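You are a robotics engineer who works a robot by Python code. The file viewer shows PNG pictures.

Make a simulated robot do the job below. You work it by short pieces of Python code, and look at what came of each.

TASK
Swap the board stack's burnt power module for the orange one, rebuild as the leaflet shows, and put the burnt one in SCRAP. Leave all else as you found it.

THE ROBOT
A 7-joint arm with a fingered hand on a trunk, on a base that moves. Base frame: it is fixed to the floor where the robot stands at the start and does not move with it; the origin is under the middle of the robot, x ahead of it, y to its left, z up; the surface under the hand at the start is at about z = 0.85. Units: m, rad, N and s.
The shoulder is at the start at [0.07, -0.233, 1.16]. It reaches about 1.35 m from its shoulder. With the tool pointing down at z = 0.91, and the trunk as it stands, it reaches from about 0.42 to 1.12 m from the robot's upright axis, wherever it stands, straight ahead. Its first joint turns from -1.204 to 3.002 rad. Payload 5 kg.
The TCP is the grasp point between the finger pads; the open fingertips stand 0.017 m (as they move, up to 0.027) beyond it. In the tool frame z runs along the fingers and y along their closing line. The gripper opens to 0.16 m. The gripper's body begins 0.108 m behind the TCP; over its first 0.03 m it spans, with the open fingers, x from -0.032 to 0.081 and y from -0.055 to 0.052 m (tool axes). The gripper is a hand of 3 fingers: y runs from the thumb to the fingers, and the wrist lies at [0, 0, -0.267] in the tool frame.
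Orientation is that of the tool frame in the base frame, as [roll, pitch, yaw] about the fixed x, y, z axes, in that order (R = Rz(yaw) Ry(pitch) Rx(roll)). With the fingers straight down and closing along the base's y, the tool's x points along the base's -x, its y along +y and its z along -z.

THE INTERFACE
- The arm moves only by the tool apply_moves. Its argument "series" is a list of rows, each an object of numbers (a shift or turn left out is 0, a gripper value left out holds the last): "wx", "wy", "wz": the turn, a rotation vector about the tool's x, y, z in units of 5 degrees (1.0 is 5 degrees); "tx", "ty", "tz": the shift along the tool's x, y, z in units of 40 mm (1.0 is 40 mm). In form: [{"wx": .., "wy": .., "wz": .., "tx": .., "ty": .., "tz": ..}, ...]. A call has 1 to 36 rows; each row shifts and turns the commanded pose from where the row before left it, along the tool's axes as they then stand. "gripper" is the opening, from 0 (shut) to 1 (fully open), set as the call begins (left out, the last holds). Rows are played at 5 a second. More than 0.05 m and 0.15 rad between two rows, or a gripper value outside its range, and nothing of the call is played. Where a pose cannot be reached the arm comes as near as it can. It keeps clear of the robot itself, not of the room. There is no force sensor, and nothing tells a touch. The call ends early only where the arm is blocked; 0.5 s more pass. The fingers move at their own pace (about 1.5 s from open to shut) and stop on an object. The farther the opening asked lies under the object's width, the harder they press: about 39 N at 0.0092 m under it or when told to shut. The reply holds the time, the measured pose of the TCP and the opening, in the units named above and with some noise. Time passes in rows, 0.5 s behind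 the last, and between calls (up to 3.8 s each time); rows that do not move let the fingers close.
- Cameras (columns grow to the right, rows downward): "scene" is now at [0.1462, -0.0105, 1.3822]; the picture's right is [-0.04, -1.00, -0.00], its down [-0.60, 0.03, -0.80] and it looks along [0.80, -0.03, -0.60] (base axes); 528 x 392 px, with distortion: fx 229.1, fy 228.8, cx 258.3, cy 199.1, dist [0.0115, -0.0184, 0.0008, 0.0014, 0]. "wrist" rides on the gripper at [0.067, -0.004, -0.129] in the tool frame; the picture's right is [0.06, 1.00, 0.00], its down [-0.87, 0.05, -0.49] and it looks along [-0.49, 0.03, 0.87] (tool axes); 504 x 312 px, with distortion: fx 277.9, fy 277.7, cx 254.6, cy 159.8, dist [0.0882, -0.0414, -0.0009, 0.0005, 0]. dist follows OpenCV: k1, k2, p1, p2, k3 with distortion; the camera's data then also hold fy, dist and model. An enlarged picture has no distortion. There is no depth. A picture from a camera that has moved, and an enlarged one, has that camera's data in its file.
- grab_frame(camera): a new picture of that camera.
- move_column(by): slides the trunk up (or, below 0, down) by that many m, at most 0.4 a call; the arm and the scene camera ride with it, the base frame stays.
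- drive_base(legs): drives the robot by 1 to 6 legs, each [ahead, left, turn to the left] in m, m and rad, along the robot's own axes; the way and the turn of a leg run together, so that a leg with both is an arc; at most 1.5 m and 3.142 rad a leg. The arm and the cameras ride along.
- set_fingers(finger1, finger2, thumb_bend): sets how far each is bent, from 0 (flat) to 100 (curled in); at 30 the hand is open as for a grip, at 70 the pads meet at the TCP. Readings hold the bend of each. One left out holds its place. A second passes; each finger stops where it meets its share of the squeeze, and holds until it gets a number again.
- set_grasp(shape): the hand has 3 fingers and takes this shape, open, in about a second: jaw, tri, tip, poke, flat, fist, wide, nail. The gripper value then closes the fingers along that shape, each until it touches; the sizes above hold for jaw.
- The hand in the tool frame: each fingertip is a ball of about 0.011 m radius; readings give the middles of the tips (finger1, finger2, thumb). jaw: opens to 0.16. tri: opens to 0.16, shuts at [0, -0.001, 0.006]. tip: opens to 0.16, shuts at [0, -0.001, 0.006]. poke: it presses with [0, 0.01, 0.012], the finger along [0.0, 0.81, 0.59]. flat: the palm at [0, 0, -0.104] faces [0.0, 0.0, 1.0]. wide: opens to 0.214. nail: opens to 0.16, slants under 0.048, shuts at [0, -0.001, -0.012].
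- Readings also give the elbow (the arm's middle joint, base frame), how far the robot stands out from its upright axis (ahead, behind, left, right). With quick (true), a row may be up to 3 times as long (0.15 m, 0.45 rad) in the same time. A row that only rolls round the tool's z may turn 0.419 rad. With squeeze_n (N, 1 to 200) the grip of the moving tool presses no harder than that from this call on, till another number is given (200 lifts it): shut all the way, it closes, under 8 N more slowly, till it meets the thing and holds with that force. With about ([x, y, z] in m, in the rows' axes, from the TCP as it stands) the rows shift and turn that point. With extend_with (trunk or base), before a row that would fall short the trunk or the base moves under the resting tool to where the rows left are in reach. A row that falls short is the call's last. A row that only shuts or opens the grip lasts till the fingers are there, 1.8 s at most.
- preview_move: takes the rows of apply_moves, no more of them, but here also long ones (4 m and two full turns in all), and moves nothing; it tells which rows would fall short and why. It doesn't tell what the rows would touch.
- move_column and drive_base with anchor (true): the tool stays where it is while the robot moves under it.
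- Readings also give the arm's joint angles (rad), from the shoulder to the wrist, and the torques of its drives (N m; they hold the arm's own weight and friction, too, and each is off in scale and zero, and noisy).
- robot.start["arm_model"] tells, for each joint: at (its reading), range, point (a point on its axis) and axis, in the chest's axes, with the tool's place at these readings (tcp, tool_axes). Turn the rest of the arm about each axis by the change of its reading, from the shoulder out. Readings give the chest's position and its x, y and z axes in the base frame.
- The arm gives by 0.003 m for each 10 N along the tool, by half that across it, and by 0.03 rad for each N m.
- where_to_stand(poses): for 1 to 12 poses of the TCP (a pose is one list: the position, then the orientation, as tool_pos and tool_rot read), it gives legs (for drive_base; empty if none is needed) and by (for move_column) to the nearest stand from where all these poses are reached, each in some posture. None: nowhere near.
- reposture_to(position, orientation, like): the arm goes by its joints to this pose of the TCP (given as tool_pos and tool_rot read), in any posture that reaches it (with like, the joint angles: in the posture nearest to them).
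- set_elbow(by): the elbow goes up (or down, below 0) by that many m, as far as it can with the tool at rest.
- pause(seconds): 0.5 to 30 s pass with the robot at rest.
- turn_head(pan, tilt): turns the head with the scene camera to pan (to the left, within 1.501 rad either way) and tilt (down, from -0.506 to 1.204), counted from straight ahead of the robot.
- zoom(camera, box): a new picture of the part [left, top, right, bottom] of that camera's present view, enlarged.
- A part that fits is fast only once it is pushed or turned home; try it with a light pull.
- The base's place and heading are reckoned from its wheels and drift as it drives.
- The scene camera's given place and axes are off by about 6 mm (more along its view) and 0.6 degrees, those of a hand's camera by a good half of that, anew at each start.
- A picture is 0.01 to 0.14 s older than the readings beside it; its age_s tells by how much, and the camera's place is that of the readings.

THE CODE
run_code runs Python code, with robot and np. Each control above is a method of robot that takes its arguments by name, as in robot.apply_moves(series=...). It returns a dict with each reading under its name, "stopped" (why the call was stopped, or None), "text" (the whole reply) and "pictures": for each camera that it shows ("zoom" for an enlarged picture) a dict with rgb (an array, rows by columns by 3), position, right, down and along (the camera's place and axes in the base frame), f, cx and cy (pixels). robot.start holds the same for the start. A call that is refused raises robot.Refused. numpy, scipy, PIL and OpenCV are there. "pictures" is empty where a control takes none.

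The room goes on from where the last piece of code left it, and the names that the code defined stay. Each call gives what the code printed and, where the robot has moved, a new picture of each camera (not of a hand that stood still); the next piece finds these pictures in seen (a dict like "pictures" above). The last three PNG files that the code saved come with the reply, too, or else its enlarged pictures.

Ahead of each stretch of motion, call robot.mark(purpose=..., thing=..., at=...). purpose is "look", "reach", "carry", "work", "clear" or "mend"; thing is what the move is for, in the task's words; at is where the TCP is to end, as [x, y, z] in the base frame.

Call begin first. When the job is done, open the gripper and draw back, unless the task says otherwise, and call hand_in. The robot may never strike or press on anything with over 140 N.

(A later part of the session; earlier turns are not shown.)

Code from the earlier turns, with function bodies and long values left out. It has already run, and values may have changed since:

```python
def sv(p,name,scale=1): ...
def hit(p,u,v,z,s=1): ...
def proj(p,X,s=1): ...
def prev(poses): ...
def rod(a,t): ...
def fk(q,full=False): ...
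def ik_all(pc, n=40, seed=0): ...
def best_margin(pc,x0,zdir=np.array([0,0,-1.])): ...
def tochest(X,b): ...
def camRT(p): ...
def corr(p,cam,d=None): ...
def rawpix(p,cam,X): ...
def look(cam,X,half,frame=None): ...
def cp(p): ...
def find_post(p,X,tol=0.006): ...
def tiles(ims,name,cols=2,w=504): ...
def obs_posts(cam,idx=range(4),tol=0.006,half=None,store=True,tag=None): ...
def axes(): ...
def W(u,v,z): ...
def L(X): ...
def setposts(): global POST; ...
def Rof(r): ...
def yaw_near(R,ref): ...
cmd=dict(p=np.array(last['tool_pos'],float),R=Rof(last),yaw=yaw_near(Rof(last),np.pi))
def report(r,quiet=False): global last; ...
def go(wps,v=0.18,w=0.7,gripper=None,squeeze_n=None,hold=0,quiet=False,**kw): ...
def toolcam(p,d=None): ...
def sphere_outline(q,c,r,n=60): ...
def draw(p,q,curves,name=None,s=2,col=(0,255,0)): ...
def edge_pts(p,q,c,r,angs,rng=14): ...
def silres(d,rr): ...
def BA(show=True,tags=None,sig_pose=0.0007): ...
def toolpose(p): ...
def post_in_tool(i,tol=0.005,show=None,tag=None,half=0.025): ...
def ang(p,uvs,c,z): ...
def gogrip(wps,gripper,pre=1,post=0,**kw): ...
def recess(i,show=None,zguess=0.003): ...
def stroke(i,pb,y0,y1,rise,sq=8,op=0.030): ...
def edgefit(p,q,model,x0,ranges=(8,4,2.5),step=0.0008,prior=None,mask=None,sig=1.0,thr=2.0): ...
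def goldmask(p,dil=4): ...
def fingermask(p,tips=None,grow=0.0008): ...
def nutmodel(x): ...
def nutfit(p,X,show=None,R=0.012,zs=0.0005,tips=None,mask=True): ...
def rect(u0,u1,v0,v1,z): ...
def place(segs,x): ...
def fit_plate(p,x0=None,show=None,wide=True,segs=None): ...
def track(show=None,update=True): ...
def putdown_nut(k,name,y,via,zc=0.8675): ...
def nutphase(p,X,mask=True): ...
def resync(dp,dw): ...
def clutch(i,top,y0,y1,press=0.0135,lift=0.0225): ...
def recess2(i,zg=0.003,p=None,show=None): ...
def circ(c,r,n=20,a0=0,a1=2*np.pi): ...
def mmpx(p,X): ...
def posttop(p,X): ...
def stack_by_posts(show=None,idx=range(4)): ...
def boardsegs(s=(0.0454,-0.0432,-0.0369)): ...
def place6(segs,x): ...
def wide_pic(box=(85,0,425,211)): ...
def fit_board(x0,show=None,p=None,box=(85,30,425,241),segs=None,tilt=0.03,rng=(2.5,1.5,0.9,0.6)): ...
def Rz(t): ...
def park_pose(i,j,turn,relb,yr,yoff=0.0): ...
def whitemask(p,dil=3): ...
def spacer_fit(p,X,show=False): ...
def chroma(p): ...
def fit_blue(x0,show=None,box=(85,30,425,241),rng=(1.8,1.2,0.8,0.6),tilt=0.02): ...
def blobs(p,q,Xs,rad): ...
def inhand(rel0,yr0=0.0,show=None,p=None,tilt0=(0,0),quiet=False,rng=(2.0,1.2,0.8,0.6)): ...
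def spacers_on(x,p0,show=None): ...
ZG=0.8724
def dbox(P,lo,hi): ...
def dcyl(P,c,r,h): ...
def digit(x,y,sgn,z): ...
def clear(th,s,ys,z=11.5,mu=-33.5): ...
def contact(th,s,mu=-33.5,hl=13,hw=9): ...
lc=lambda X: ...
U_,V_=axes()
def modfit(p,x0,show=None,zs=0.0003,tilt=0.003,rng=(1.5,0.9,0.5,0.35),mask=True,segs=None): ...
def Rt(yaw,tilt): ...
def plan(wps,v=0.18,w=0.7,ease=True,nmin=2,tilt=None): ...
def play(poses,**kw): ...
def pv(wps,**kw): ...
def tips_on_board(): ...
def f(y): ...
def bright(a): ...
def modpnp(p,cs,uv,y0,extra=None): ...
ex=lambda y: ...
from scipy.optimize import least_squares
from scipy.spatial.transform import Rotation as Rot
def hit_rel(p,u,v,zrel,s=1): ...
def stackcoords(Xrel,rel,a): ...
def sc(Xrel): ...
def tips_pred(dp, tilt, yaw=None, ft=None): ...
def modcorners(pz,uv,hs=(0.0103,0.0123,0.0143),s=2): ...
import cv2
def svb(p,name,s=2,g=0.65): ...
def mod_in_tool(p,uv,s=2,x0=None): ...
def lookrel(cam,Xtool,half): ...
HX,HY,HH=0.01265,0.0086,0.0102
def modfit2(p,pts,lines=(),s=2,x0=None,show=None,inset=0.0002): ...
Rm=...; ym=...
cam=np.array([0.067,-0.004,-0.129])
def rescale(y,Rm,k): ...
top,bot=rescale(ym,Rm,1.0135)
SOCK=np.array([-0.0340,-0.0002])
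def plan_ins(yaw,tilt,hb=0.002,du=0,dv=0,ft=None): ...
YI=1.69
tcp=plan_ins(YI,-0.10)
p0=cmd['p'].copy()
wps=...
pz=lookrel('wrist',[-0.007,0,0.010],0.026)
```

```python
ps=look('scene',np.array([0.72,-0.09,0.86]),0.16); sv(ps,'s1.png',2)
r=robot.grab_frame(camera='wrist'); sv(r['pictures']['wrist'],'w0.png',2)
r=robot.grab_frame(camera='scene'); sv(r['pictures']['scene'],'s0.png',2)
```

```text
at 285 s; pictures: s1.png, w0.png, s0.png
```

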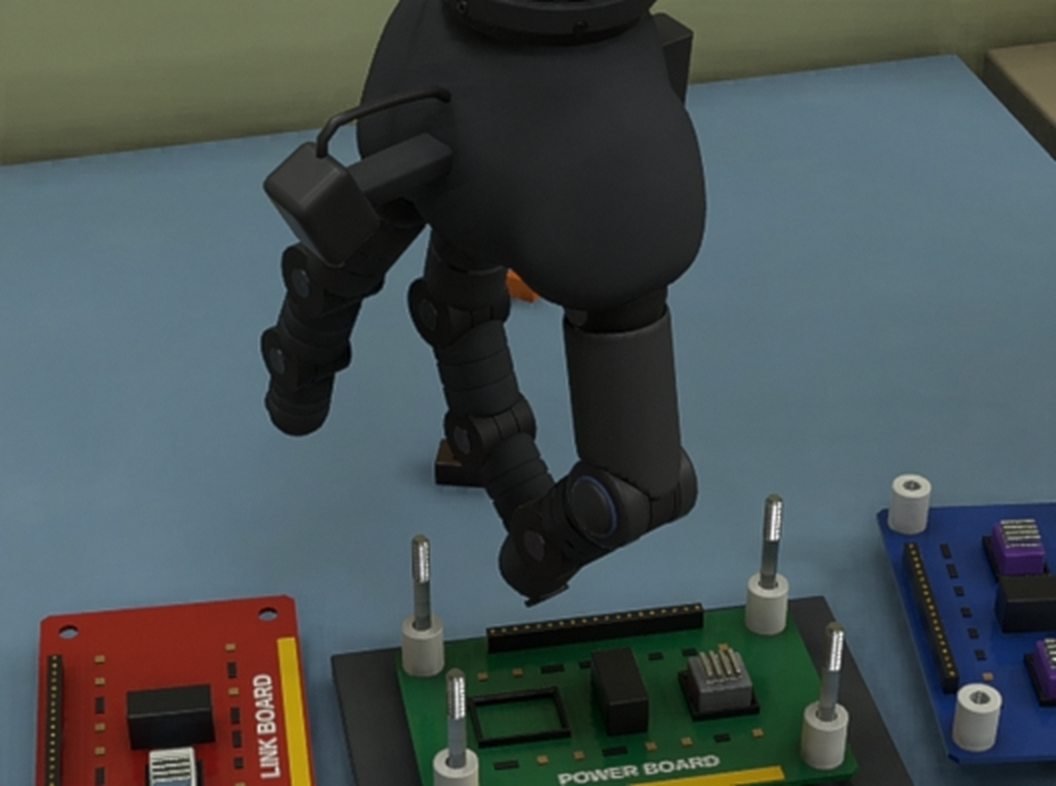

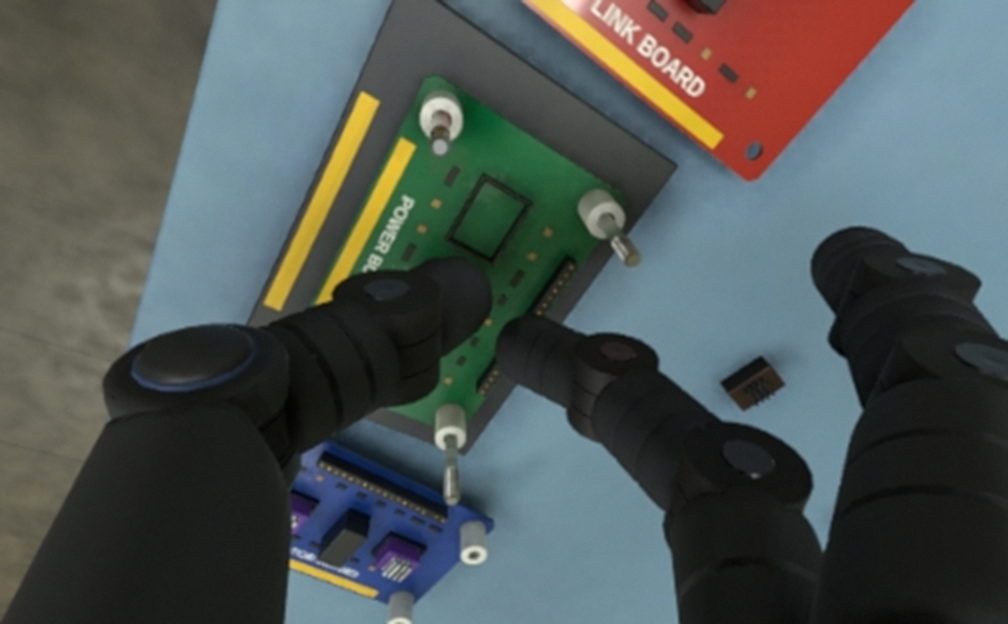

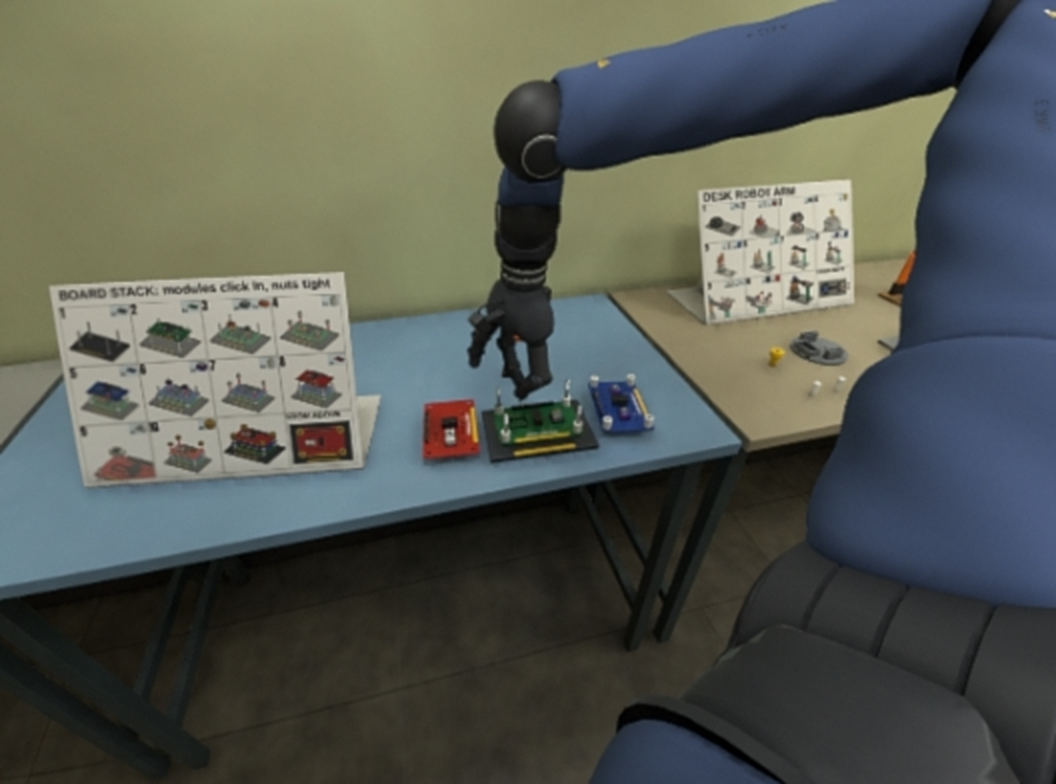

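```python
Xo=hit(cp(ps),521,290,0.856,2); print(Xo)
ps2=look('scene',Xo,0.03); svb(ps2,'s1.png',2,g=0.9)
```

```text
[ 0.7973 -0.1344  0.856 ]
at 285 s; pictures: s1.png
```

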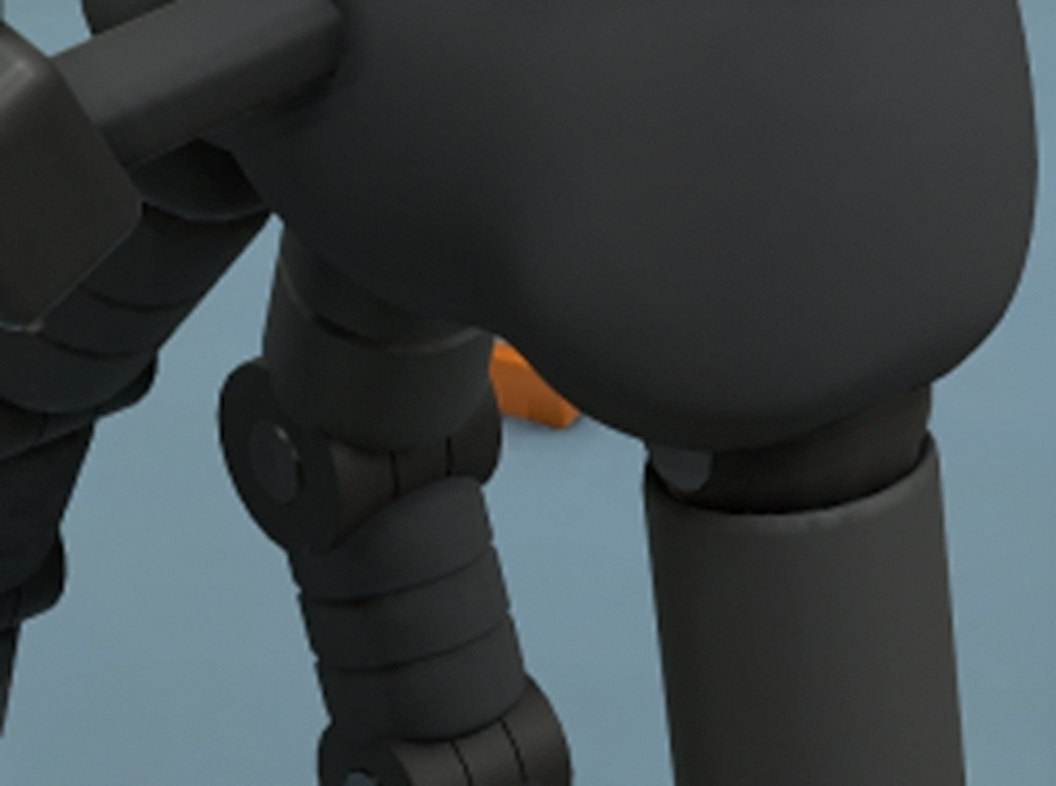

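```python
q=cp(ps2)
A,B,C=[hit(q,u,v,0.8502,2) for u,v in [(498,414),(563,429),(582,414)]]
print(A,B,C,np.arctan2(*(A-B)[1::-1]),np.arctan2(*(C-B)[1::-1]))
for z in (0.8604,0.8674): print(z,hit(q,492,357,z,2),hit(q,525,364,z,2))
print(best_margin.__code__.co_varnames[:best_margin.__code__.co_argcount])
for yw in (0.9,1.0,1.2,1.5):
    print(yw); pv([(np.r_[0.70,-0.06,0.96],(1.69+yw)/2,0.15,-0.06),(np.r_[0.805,-0.135,0.92],yw,0.15,-0.04),(np.r_[0.805,-0.135,0.868],yw,0.15,-0.04)])
```

```text
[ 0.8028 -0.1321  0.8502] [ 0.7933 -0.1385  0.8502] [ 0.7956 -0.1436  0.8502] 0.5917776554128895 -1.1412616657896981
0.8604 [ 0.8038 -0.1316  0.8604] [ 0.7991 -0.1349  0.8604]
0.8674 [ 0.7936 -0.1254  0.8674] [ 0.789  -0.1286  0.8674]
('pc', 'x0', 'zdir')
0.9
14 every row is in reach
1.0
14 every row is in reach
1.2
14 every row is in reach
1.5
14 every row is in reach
at 285 s; pictures: scene, wrist
```

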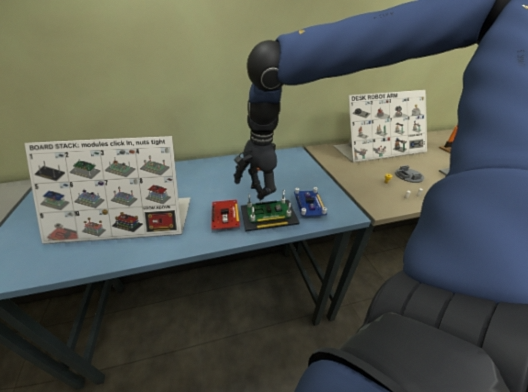

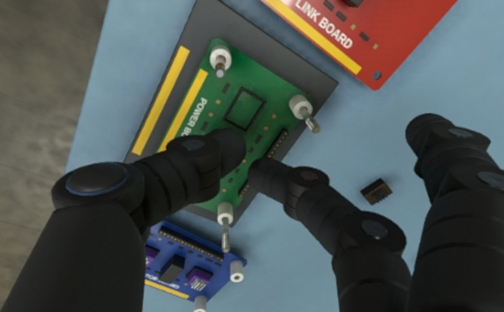

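```python
x,rel,tp,R=stack_by_posts(idx=[0,2,3]); zb=rel[2]-(0.9269-0.8724)
pk=look('wrist',W(-0.034,0,0.874),0.022); svb(pk,'k.png',2)
PK=(pk,rel.copy(),zb)
sc0=robot.grab_frame(camera='scene')['pictures']['scene']
print('table far right corner',hit(cp(ps),955,55,0.8502,2))
ph=np.array([0.8095,-0.1345])+0.0075*np.array([np.cos(0.95),np.sin(0.95)])
robot.mark(purpose='mend',thing='orange power module',at=[float(ph[0]),float(ph[1]),0.869])
r=robot.set_fingers(finger2=64,thumb_bend=64.5); report(r)
r=go([(np.r_[0.62,-0.015,0.96],1.5,0.15,-0.08),(np.r_[0.76,-0.10,0.93],1.1,0.15,-0.05),(np.r_[ph,0.895],0.97,0.12,-0.04)],v=0.15,w=0.7)
pz=look('wrist',np.r_[0.8095,-0.1345,0.858],0.03); svb(pz,'w1.png',2,g=0.9)
```

```text
posts: resid mm 0.02 centre-tool [-10.5088 -36.6997 -31.7563] a -0.3685 yaw rel 1.0798 world [ 0.5247 -0.0035  0.9262]
table far right corner [ 0.8884 -0.459   0.8502]
t 285.9 stop None pos [0.5369, 0.033, 0.9571] err mm [ 1.1 -0.5  0.1] mrad [-1.  1.  4.] grip 0.1003 yaw 1.690
   q [-0.572, 2.129, 0.677, 2.244, -1.239, 0.283, 2.594] tq [23.0, 27.1, 12.07, -6.67, 0.03, -0.23, -0.22]
   tips [[0.015, 0.0895, 0.0073], [-0.0147, 0.0197, 0.0057], [-0.0006, -0.0241, 0.0055]] [30.0, 66.0, 64.0]
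t 289.0 stop None pos [0.8145, -0.1283, 0.8949] err mm [ 0.6  0.1 -0.1] mrad [-3. -2.  8.] grip 0.1003 yaw 0.970
   q [-0.965, 2.354, 0.651, 1.37, -1.176, 0.449, 2.728] tq [40.58, 19.64, 11.62, -8.66, 0.0, -0.14, -0.21]
   tips [[0.015, 0.0895, 0.0073], [-0.0151, 0.0216, 0.0072], [-0.0006, -0.0241, 0.0055]] [30.0, 64.0, 64.0]
at 289 s; pictures: scene, wrist, k.png, w1.png
```

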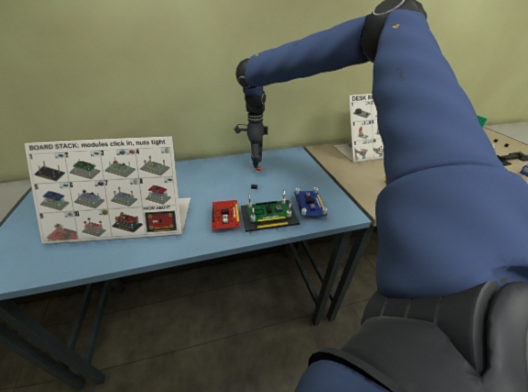

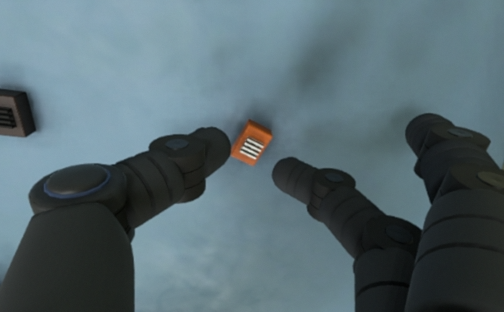

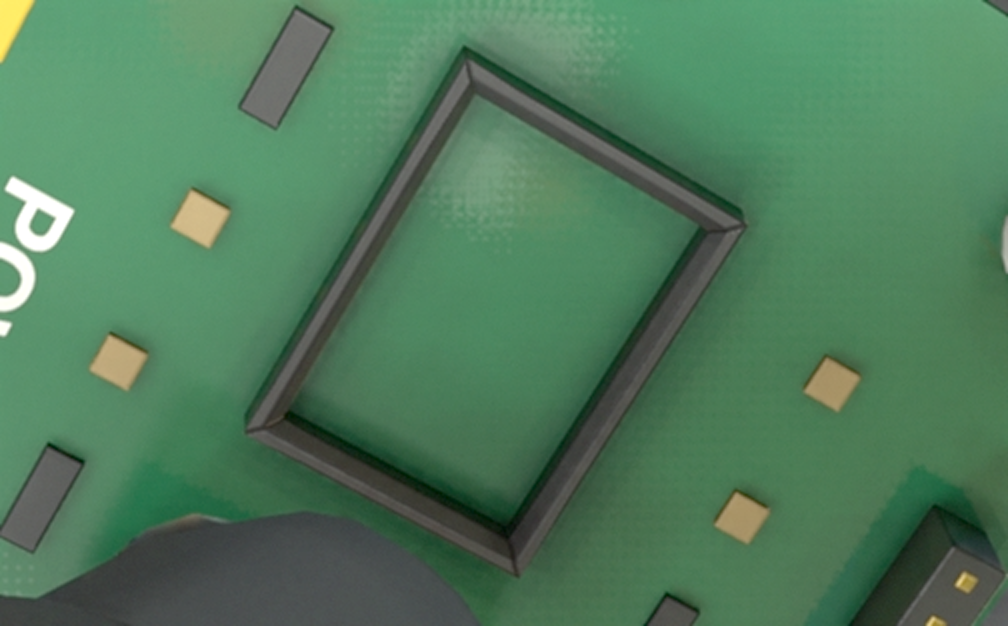

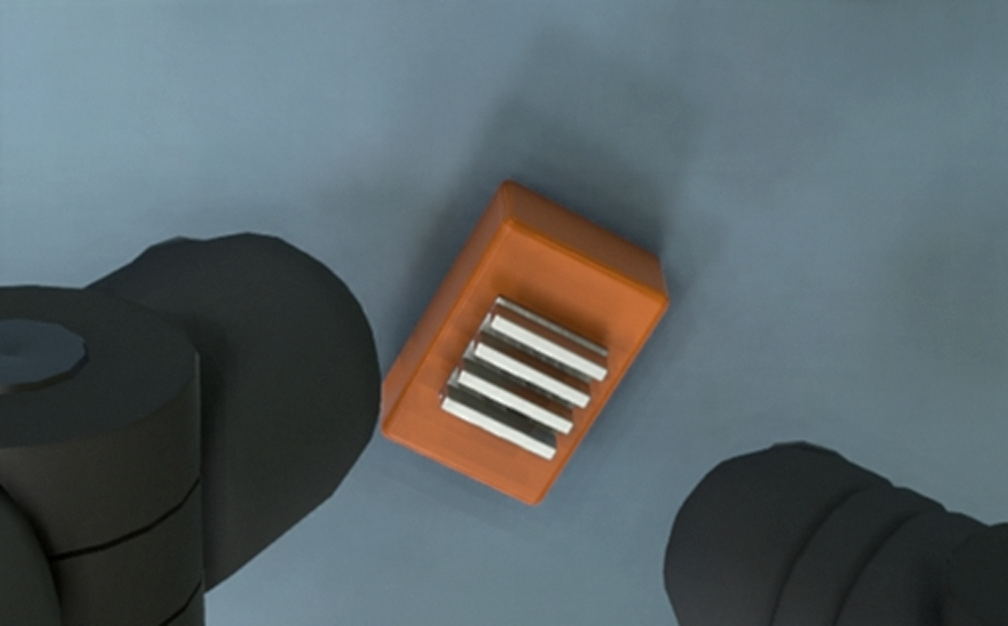

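```python
S=np.array([sc(hit_rel(pk,u,v,zb+0.0033,2)) for u,v in [(467,56),(746,224),(518,576),(246,432)]]);print(S.round(1),S.mean(0).round(2), np.degrees(np.arctan2(*(S[3]+S[2]-S[0]-S[1])[1::-1])))
S2=np.array([sc(hit_rel(pk,u,v,zb+0.002,2)) for u,v in [(474,95),(707,232),(508,539),(283,416)]]);print(S2.round(1))
uvO=[(511,219),(671,299),(537,506),(380,434)]
y_,Rm_=modfit2(pz,[((1,1,0),uvO[0]),((1,-1,0),uvO[1]),((-1,-1,0),uvO[2]),((-1,1,0),uvO[3]),((1,1,1),(508,179)),((1,-1,1),(661,256))],x0=[-0.008,0,0.034,0,0,0.4])
t,Rr=toolpose(pz)
for zr in (-0.0335,-0.0345,-0.0355):
    P=np.array([hit_rel(pz,u,v,zr,2) for u,v in uvO])
    d=(P[0]+P[1]-P[2]-P[3]); 
    print(zr,(P.mean(0)*1000).round(1),(Rr.T@P.mean(0)*1000).round(1),(np.linalg.norm(P-np.roll(P,1,0),axis=1)*1000).round(1),np.arctan2(d[1],d[0]), np.arctan2(Rr[1,0],Rr[0,0]))
```

```text
[[-49.3 -11.1   3.3]
 [-49.   11.6   3.3]
 [-18.3  11.5   3.3]
 [-18.4 -11.1   3.3]] [-33.76   0.26   3.3 ] -0.07603500730685837
[[-47.   -9.1   2. ]
 [-46.9  10.    2. ]
 [-20.    9.7   2. ]
 [-20.3  -9.1   2. ]]
top centre in tool [-10.   -0.4  30.8] bottom [-10.   -0.9  41. ] rotvec deg [ 2.9 -0.1 26.1] res 1.7
-0.0335 [ -5.4 -10.  -33.5] [-11.3  -0.4  33.5] [25.3 16.9 25.3 17.2] 0.5187307012619873 0.9767470210447556
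-0.0345 [ -5.6 -10.4 -34.5] [-11.8  -0.3  34.5] [25.4 17.  25.5 17.3] 0.5187307012619874 0.9767470210447556
-0.0355 [ -5.9 -10.9 -35.5] [-12.3  -0.3  35.5] [25.6 17.1 25.6 17.4] 0.5187307012619863 0.9767470210447556
at 289 s; pictures: none, as the robot has not moved
```

```python
Cw=cmd['p'][:2]+np.array([-0.0057,-0.0105])
yo=0.519+0.384
Rn=Rt(yo,-0.04)
pt=np.r_[Cw-(Rn@np.array([-0.0075,0.0,0.009]))[:2],0.8686]
print(pt)
r=go([(pt+[0,0,0.014],yo,0.05,-0.04),(pt+[0,0,0.003],yo,0.05,-0.04),(pt,yo,0.02,-0.04)],v=0.05,squeeze_n=9)
r=robot.set_fingers(finger2=66.6,thumb_bend=68.3); report(r)
pz=lookrel('wrist',[-0.007,0,0.010],0.026); svb(pz,'w1.png',2,g=0.9)
```

```text
[ 0.8125 -0.1328  0.8686]
t 290.2 stop None pos [0.8136, -0.1326, 0.8703] err mm [1.1 0.2 1.7] mrad [1. 3. 7.] grip 0.1001 yaw 0.903
   q [-1.0, 2.342, 0.658, 1.37, -1.159, 0.429, 2.796] tq [40.45, 18.91, 11.35, -8.48, -0.01, -0.24, -0.22]
   tips [[0.015, 0.0895, 0.0073], [-0.0151, 0.0216, 0.0072], [-0.0006, -0.0241, 0.0055]] [30.0, 64.0, 64.0]
t 291.1 stop None pos [0.8126, -0.1336, 0.8713] err mm [ 0.1 -0.8  2.7] mrad [3. 2. 6.] grip 0.0975 yaw 0.903
   q [-1.0, 2.342, 0.658, 1.368, -1.159, 0.431, 2.794] tq [38.63, 19.09, 10.83, -8.73, 0.0, -0.35, -0.22]
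   tips [[0.015, 0.0895, 0.0073], [-0.015, 0.0174, 0.0073], [-0.0003, -0.0207, 0.0051]] [30.0, 66.0, 67.0]
at 291 s; pictures: scene, wrist, w1.png
```

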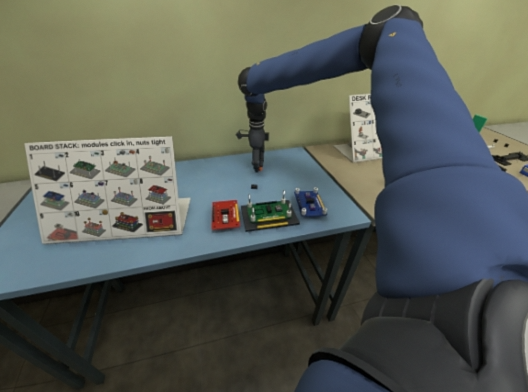

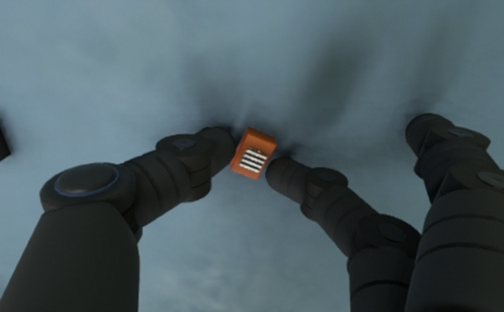

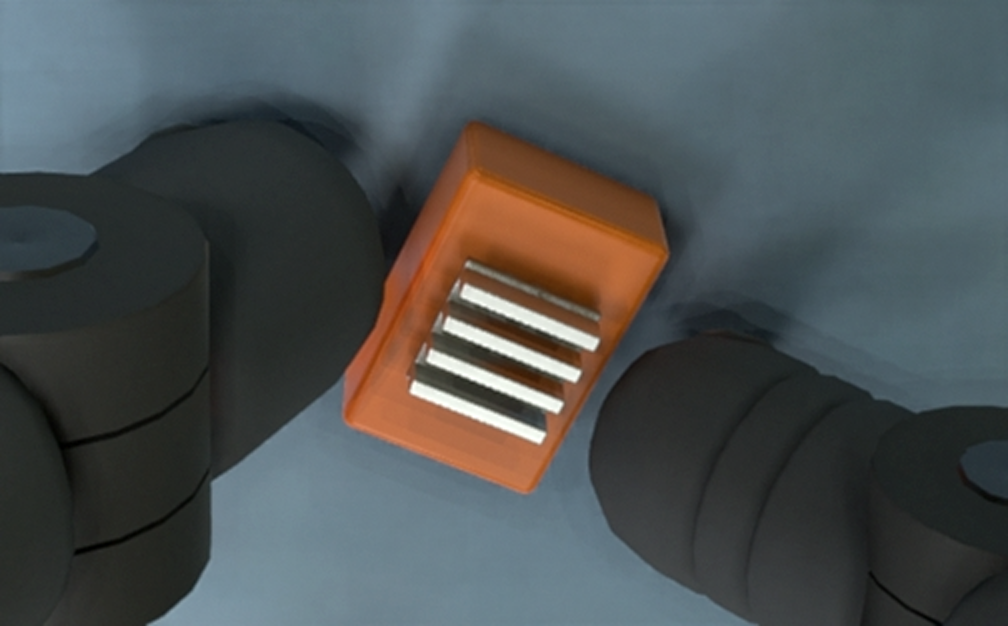

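```python
r=robot.pause(seconds=0.5); report(r)
pz=lookrel('wrist',[-0.007,0,0.010],0.026); svb(pz,'w1.png',2,g=0.9)
ps=lookrel('scene',[-0.007,0,0.012],0.03); svb(ps,'s1.png',2)
```

```text
t 291.6 stop None pos [0.8126, -0.1336, 0.8713] err mm [ 0.1 -0.8  2.7] mrad [3. 2. 6.] grip 0.0975 yaw 0.903
   q [-1.0, 2.342, 0.658, 1.367, -1.159, 0.433, 2.794] tq [38.87, 18.94, 10.75, -8.33, 0.06, -0.43, -0.21]
   tips [[0.015, 0.0895, 0.0073], [-0.015, 0.0174, 0.0073], [-0.0003, -0.0207, 0.0051]] [30.0, 66.0, 67.0]
at 292 s; pictures: scene, wrist, w1.png, s1.png
```

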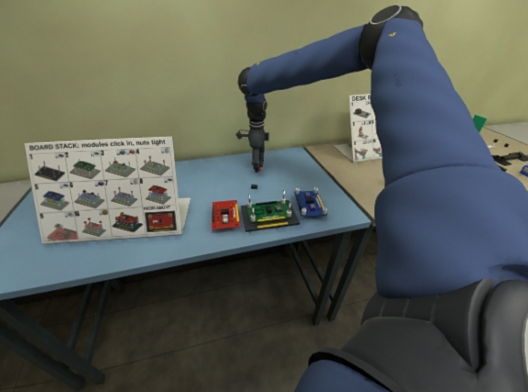

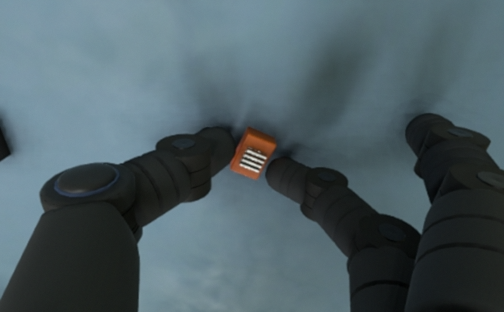

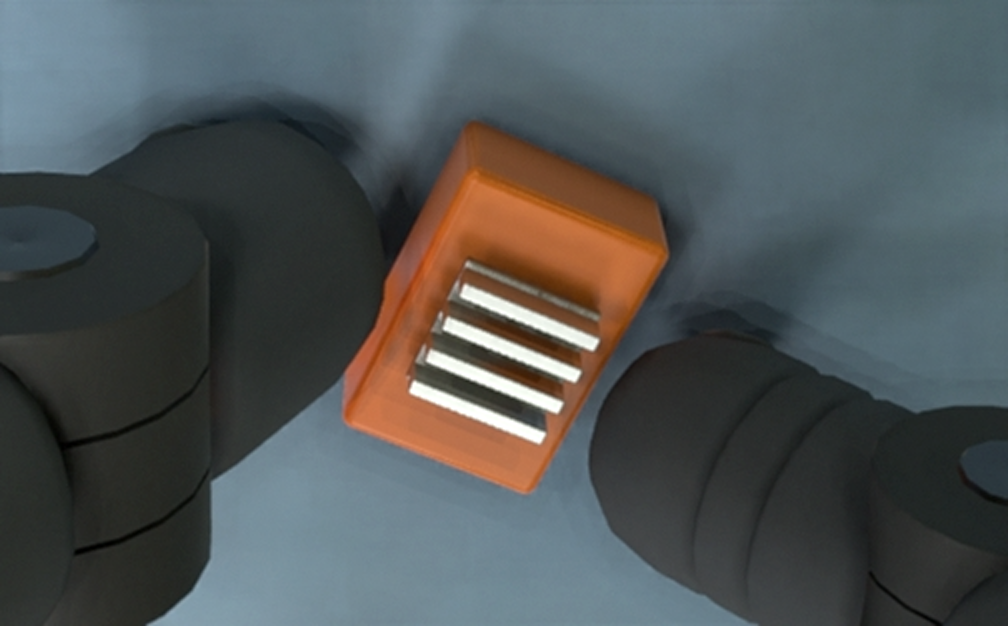

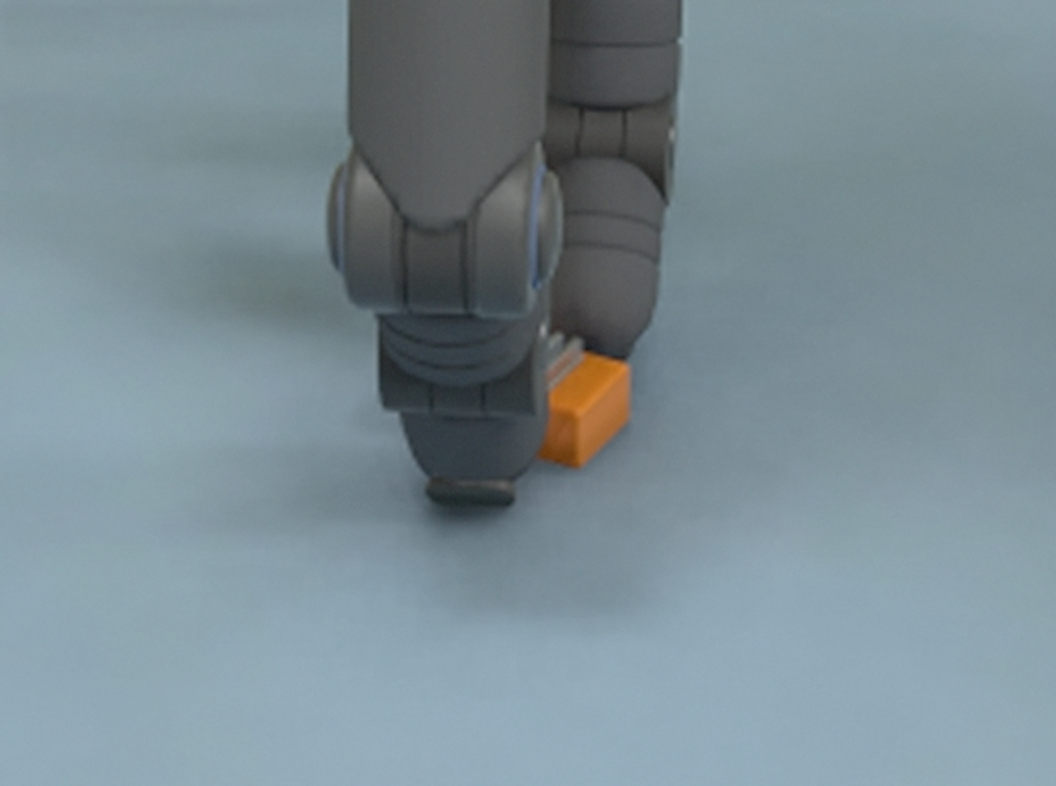

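```python
r=robot.set_fingers(thumb_bend=68.6); report(r)
pz=lookrel('wrist',[-0.007,0,0.010],0.026); svb(pz,'w1.png',2,g=0.9)
```

```text
t 292.8 stop None pos [0.813, -0.1321, 0.8691] err mm [0.5 0.7 0.5] mrad [1. 2. 8.] grip 0.0953 yaw 0.903
   q [-0.998, 2.342, 0.66, 1.372, -1.157, 0.428, 2.798] tq [40.65, 18.77, 11.83, -8.17, -0.19, -0.04, -0.25]
   tips [[0.015, 0.0895, 0.0073], [-0.0148, 0.0164, 0.0041], [0.0001, -0.0186, 0.0052]] [30.0, 67.0, 67.0]
at 293 s; pictures: scene, wrist, w1.png
```

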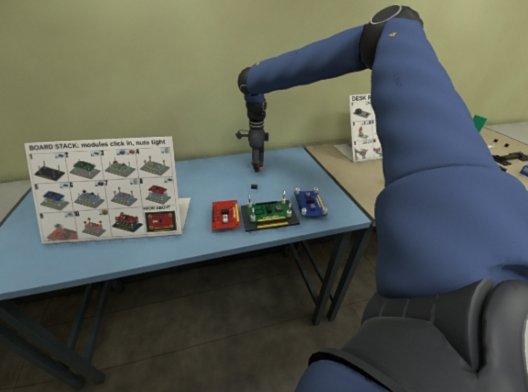

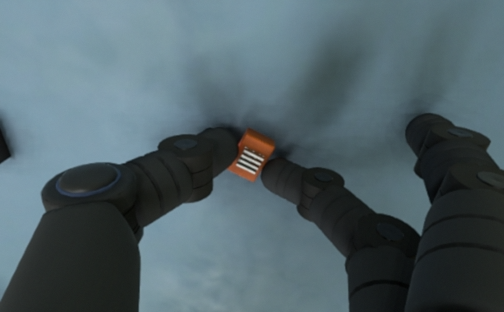

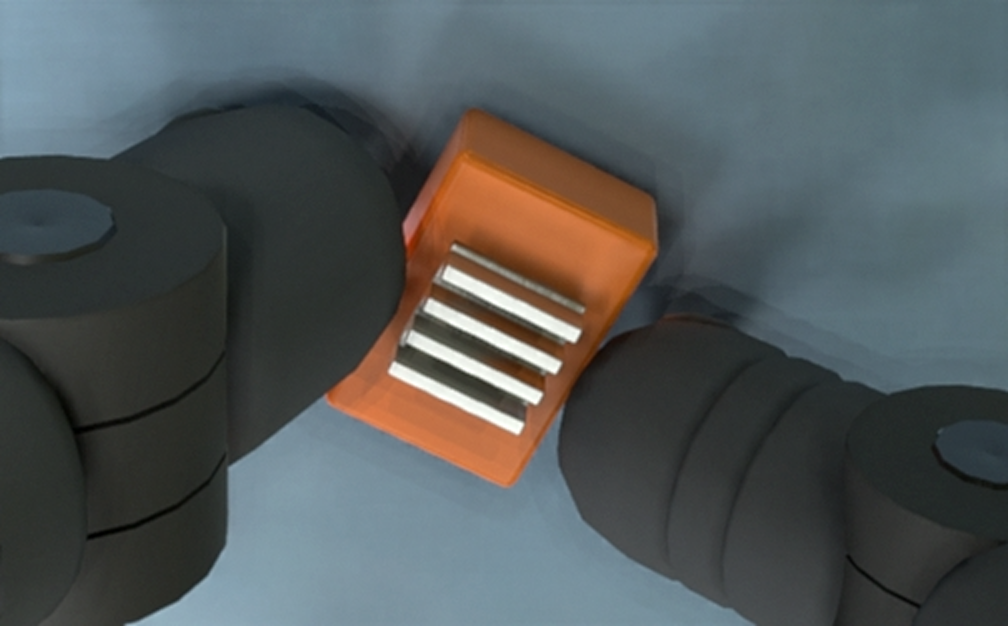

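```python
r=robot.pause(seconds=0.5); report(r)
def gripview():
    return robot.zoom(camera='wrist',box=[205,122,305,184])['pictures']['zoom']
pz=gripview(); pz['cam']='wrist'; svb(pz,'w1.png',2,g=0.8)
ps=lookrel('scene',[-0.007,0,0.012],0.03); svb(ps,'s1.png',2)
print(pz['f'],pz['cx'],pz['cy'])
```

```text
t 293.5 stop None pos [0.8129, -0.1322, 0.8693] err mm [0.4 0.6 0.7] mrad [1. 2. 8.] grip 0.0907 yaw 0.903
   q [-0.998, 2.342, 0.66, 1.372, -1.159, 0.428, 2.798] tq [41.09, 18.79, 11.6, -8.29, -0.04, -0.22, -0.19]
   tips [[0.015, 0.0895, 0.0073], [-0.0144, 0.0217, 0.0075], [0.0001, -0.0136, 0.0052]] [30.0, 64.0, 68.0]
1401.9 250.1 190.4
at 294 s; pictures: scene, wrist, w1.png, s1.png
```

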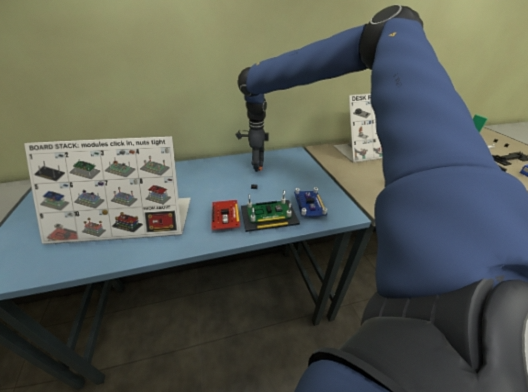

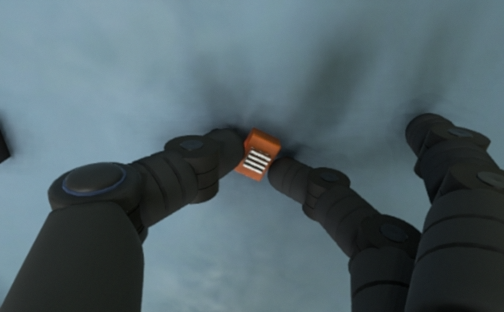

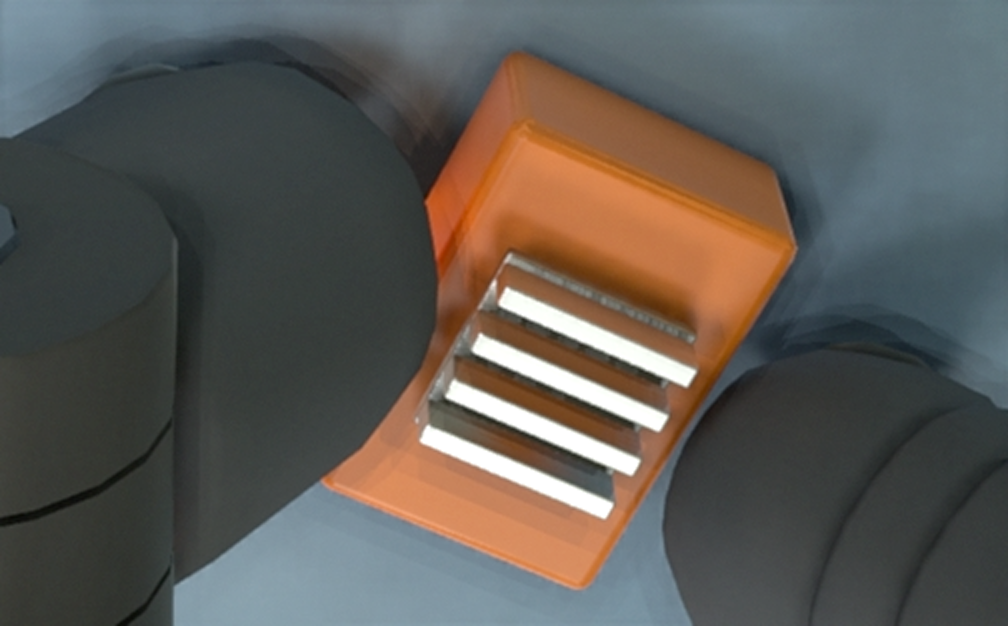

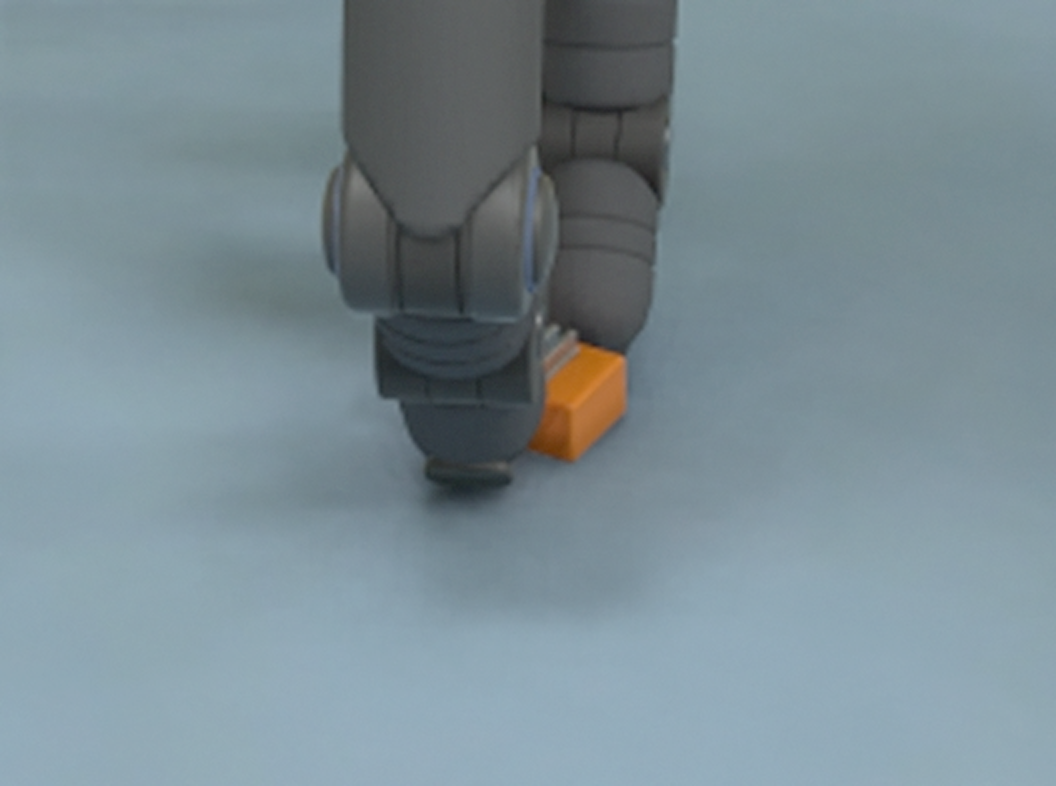

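```python
def gap(p=None):
    p=gripview(); p['cam']='wrist'
    return p
r=robot.set_fingers(finger2=67.2); report(r)
pz=gap(); svb(pz,'w1.png',2,g=0.8)
r=robot.pause(seconds=0.5); report(r)
pz=gap(); svb(pz,'w2.png',2,g=0.8)
```

```text
t 295.0 stop None pos [0.813, -0.1322, 0.8691] err mm [0.5 0.6 0.5] mrad [1. 2. 8.] grip 0.0939 yaw 0.903
   q [-1.0, 2.342, 0.66, 1.372, -1.157, 0.428, 2.798] tq [40.94, 18.73, 11.74, -8.23, -0.07, -0.22, -0.18]
   tips [[0.015, 0.0895, 0.0073], [-0.0144, 0.0168, 0.0067], [-0.0002, -0.0182, 0.0048]] [30.0, 67.0, 67.0]
t 295.5 stop None pos [0.813, -0.1322, 0.8692] err mm [0.5 0.6 0.6] mrad [1. 2. 8.] grip 0.0943 yaw 0.903
   q [-0.998, 2.342, 0.66, 1.372, -1.157, 0.428, 2.798] tq [40.94, 19.11, 11.83, -8.5, -0.07, -0.22, -0.2]
   tips [[0.015, 0.0895, 0.0073], [-0.0144, 0.0168, 0.0067], [-0.0002, -0.0182, 0.0048]] [30.0, 67.0, 67.0]
at 295 s; pictures: scene, wrist, w1.png, w2.png
```

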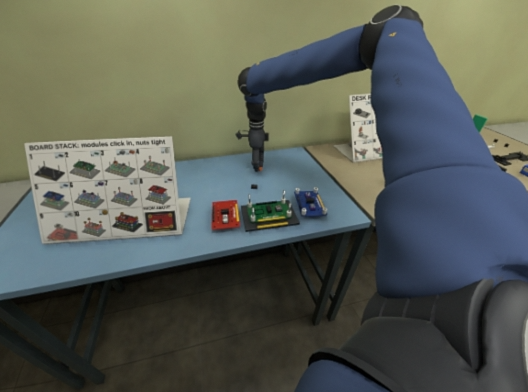

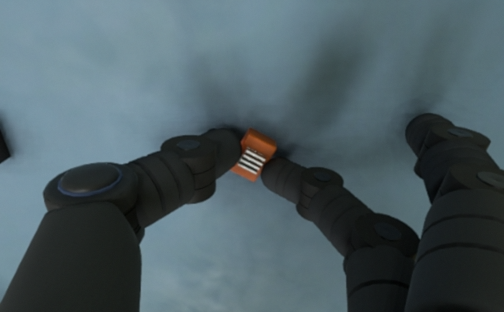

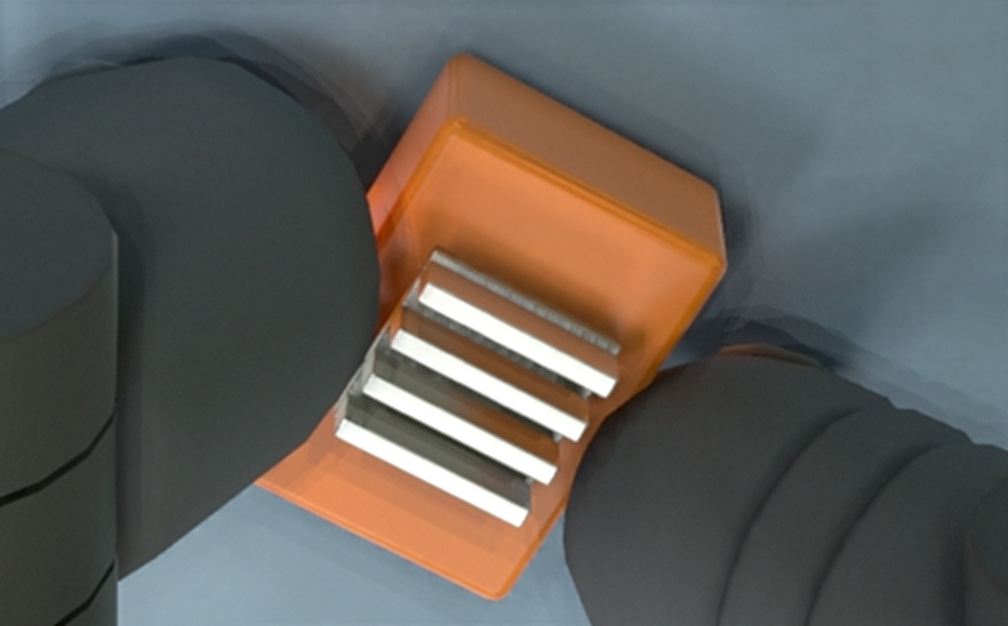

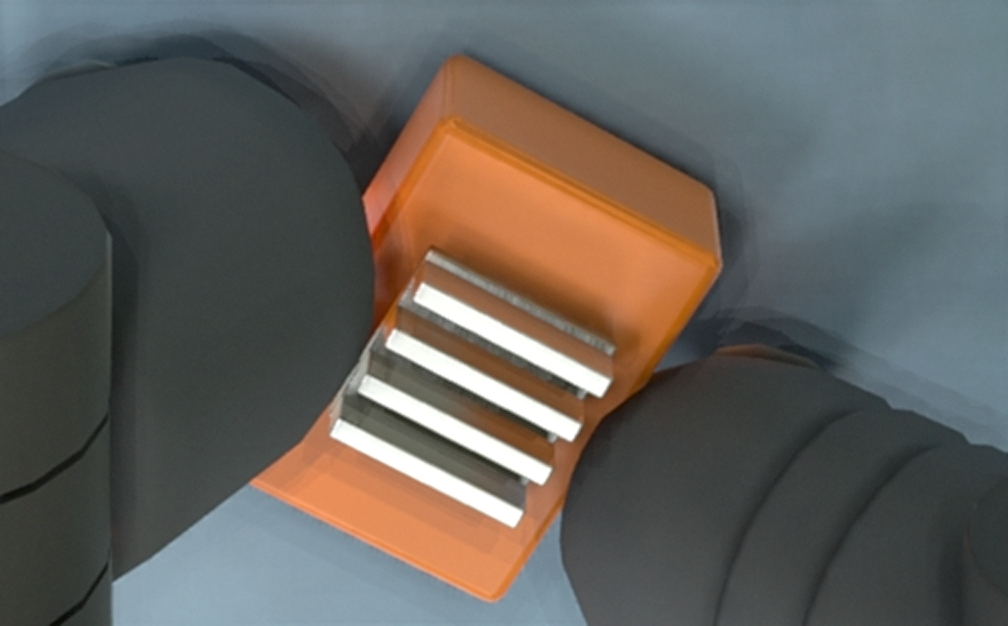

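```python
robot.mark(purpose='carry',thing='orange power module',at=[0.535,0.033,0.892])
pt=cmd['p']+[0,0,0.008]
r=go([(pt,yo,0.02,-0.04)],v=0.02)
pz=gap(); svb(pz,'w1.png',2,g=0.8)
r=robot.pause(seconds=1.5); report(r)
pz=gap(); svb(pz,'w2.png',2,g=0.8)
```

```text
t 296.5 stop None pos [0.8123, -0.1327, 0.878] err mm [-0.2  0.1  1.4] mrad [0. 0. 8.] grip 0.0943 yaw 0.903
   q [-0.99, 2.344, 0.658, 1.37, -1.166, 0.435, 2.793] tq [40.18, 20.0, 11.56, -8.94, -0.16, -0.07, -0.26]
   tips [[0.015, 0.0895, 0.0073], [-0.0144, 0.0168, 0.0067], [-0.0002, -0.0182, 0.0048]] [30.0, 67.0, 67.0]
t 298.0 stop None pos [0.8124, -0.1327, 0.8779] err mm [-0.1  0.1  1.3] mrad [1. 2. 8.] grip 0.0943 yaw 0.903
   q [-0.99, 2.344, 0.656, 1.37, -1.166, 0.435, 2.793] tq [40.65, 19.37, 11.65, -8.62, -0.1, -0.14, -0.2]
   tips [[0.015, 0.0895, 0.0073], [-0.0144, 0.0168, 0.0067], [-0.0002, -0.0182, 0.0048]] [30.0, 67.0, 67.0]
at 298 s; pictures: scene, wrist, w1.png, w2.png
```

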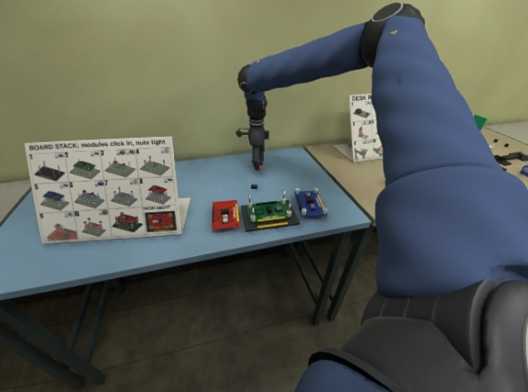

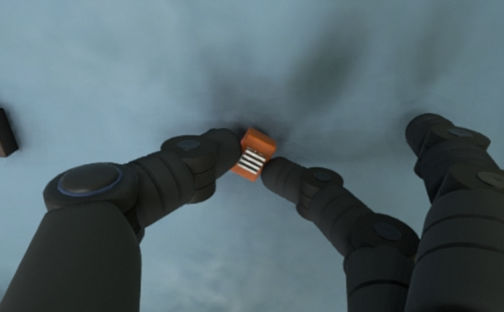

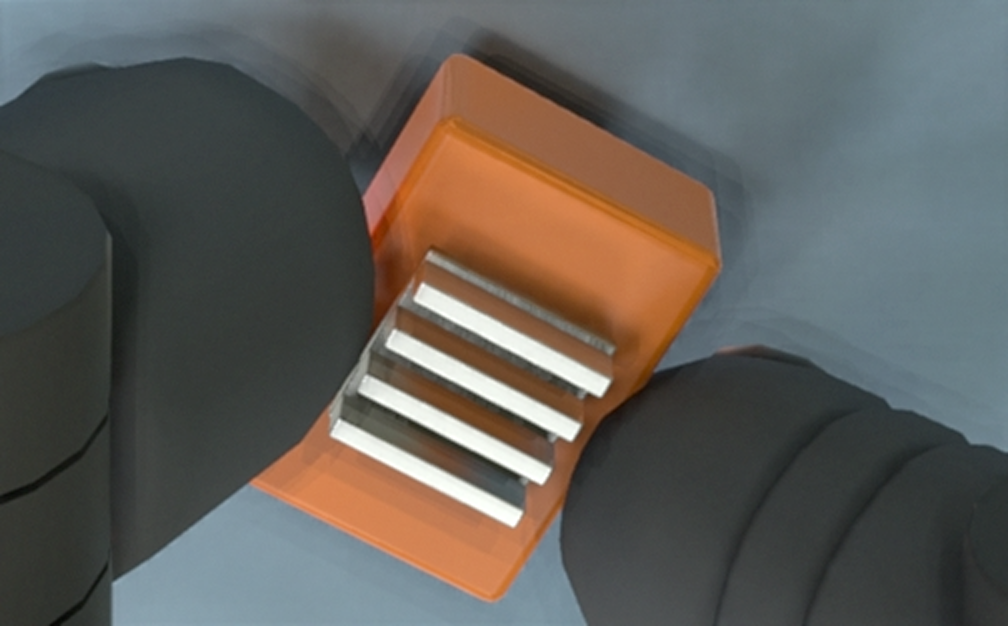

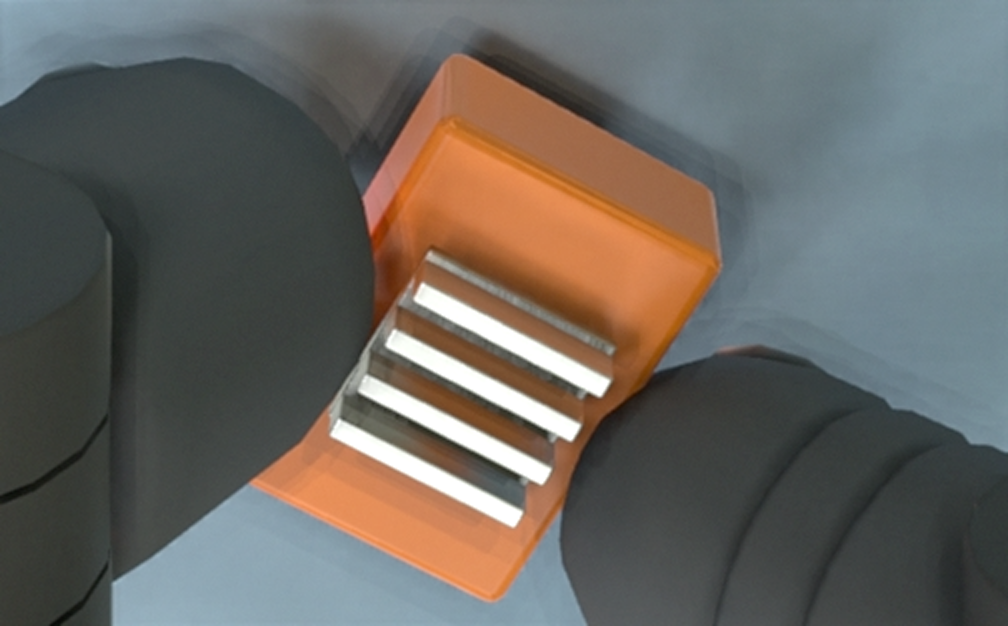

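```python
ym,Rm=modfit2(pz,[((1,1,0),(452,118)),((1,-1,0),(722,266)),((-1,-1,0),(496,605)),((1,1,1),(455,51)),((1,-1,1),(714,189))],[((-1,-1,0),(-1,1,0),(252,483)),((1,1,0),(-1,1,0),(371,238)),((1,1,1),(-1,1,1),(364,198)),((1,-1,0),(-1,-1,0),(650,378))],show='m.png')
k=(0.0085+0.129)/(ym[2]+0.129); print(k)
top,bot=rescale(ym,Rm,k); print(top*1000,bot*1000)
SOCK=np.array([-0.03376,0.00026])
for yaw in (1.69,1.66):
  for tl in (-0.04,0.0): tcp=plan_ins(yaw,tl)
```

```text
top centre in tool [-4.6 -0.3  4. ] bottom [-4.8 -0.1 14.2] rotvec deg [-1.4 -0.9 26. ] res 4.5
1.0338889939744558
[-6.9837 -0.1982  8.5   ] [-7.1891  0.0146 18.6957]
yaw 1.690 tilt -0.04  mod yaw err 2.0 lean u 0.6 v -3.6 tips [[-95.3, 68.8, 17.8], [-33.7, 16.7, 14.3], [-32.2, -18.0, 15.2]] BL,FL in tool [[[-0.3, 44.0, -5.2], [-0.3, 45.1, -32.0]], [[32.5, -17.8, -7.6], [32.5, -16.7, -34.5]]]
yaw 1.690 tilt 0.00  mod yaw err 2.0 lean u -0.5 v -1.6 tips [[-95.6, 69.3, 14.2], [-33.9, 17.2, 13.7], [-32.5, -17.5, 15.9]] BL,FL in tool [[[-0.3, 43.0, -6.9], [-0.3, 43.0, -33.8]], [[32.5, -18.8, -6.9], [32.5, -18.8, -33.8]]]
yaw 1.660 tilt -0.04  mod yaw err 0.2 lean u 0.5 v -3.6 tips [[-93.2, 70.6, 17.8], [-33.2, 16.7, 14.3], [-32.8, -18.0, 15.2]] BL,FL in tool [[[1.0, 43.8, -5.2], [1.0, 44.8, -32.1]], [[31.9, -19.0, -7.7], [31.9, -17.9, -34.6]]]
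yaw 1.660 tilt 0.00  mod yaw err 0.2 lean u -0.5 v -1.6 tips [[-93.5, 71.1, 14.2], [-33.4, 17.2, 13.7], [-33.0, -17.6, 15.9]] BL,FL in tool [[[1.0, 42.8, -6.9], [1.0, 42.8, -33.8]], [[31.9, -20.0, -6.9], [31.9, -20.0, -33.8]]]
at 298 s; pictures: m.png
```

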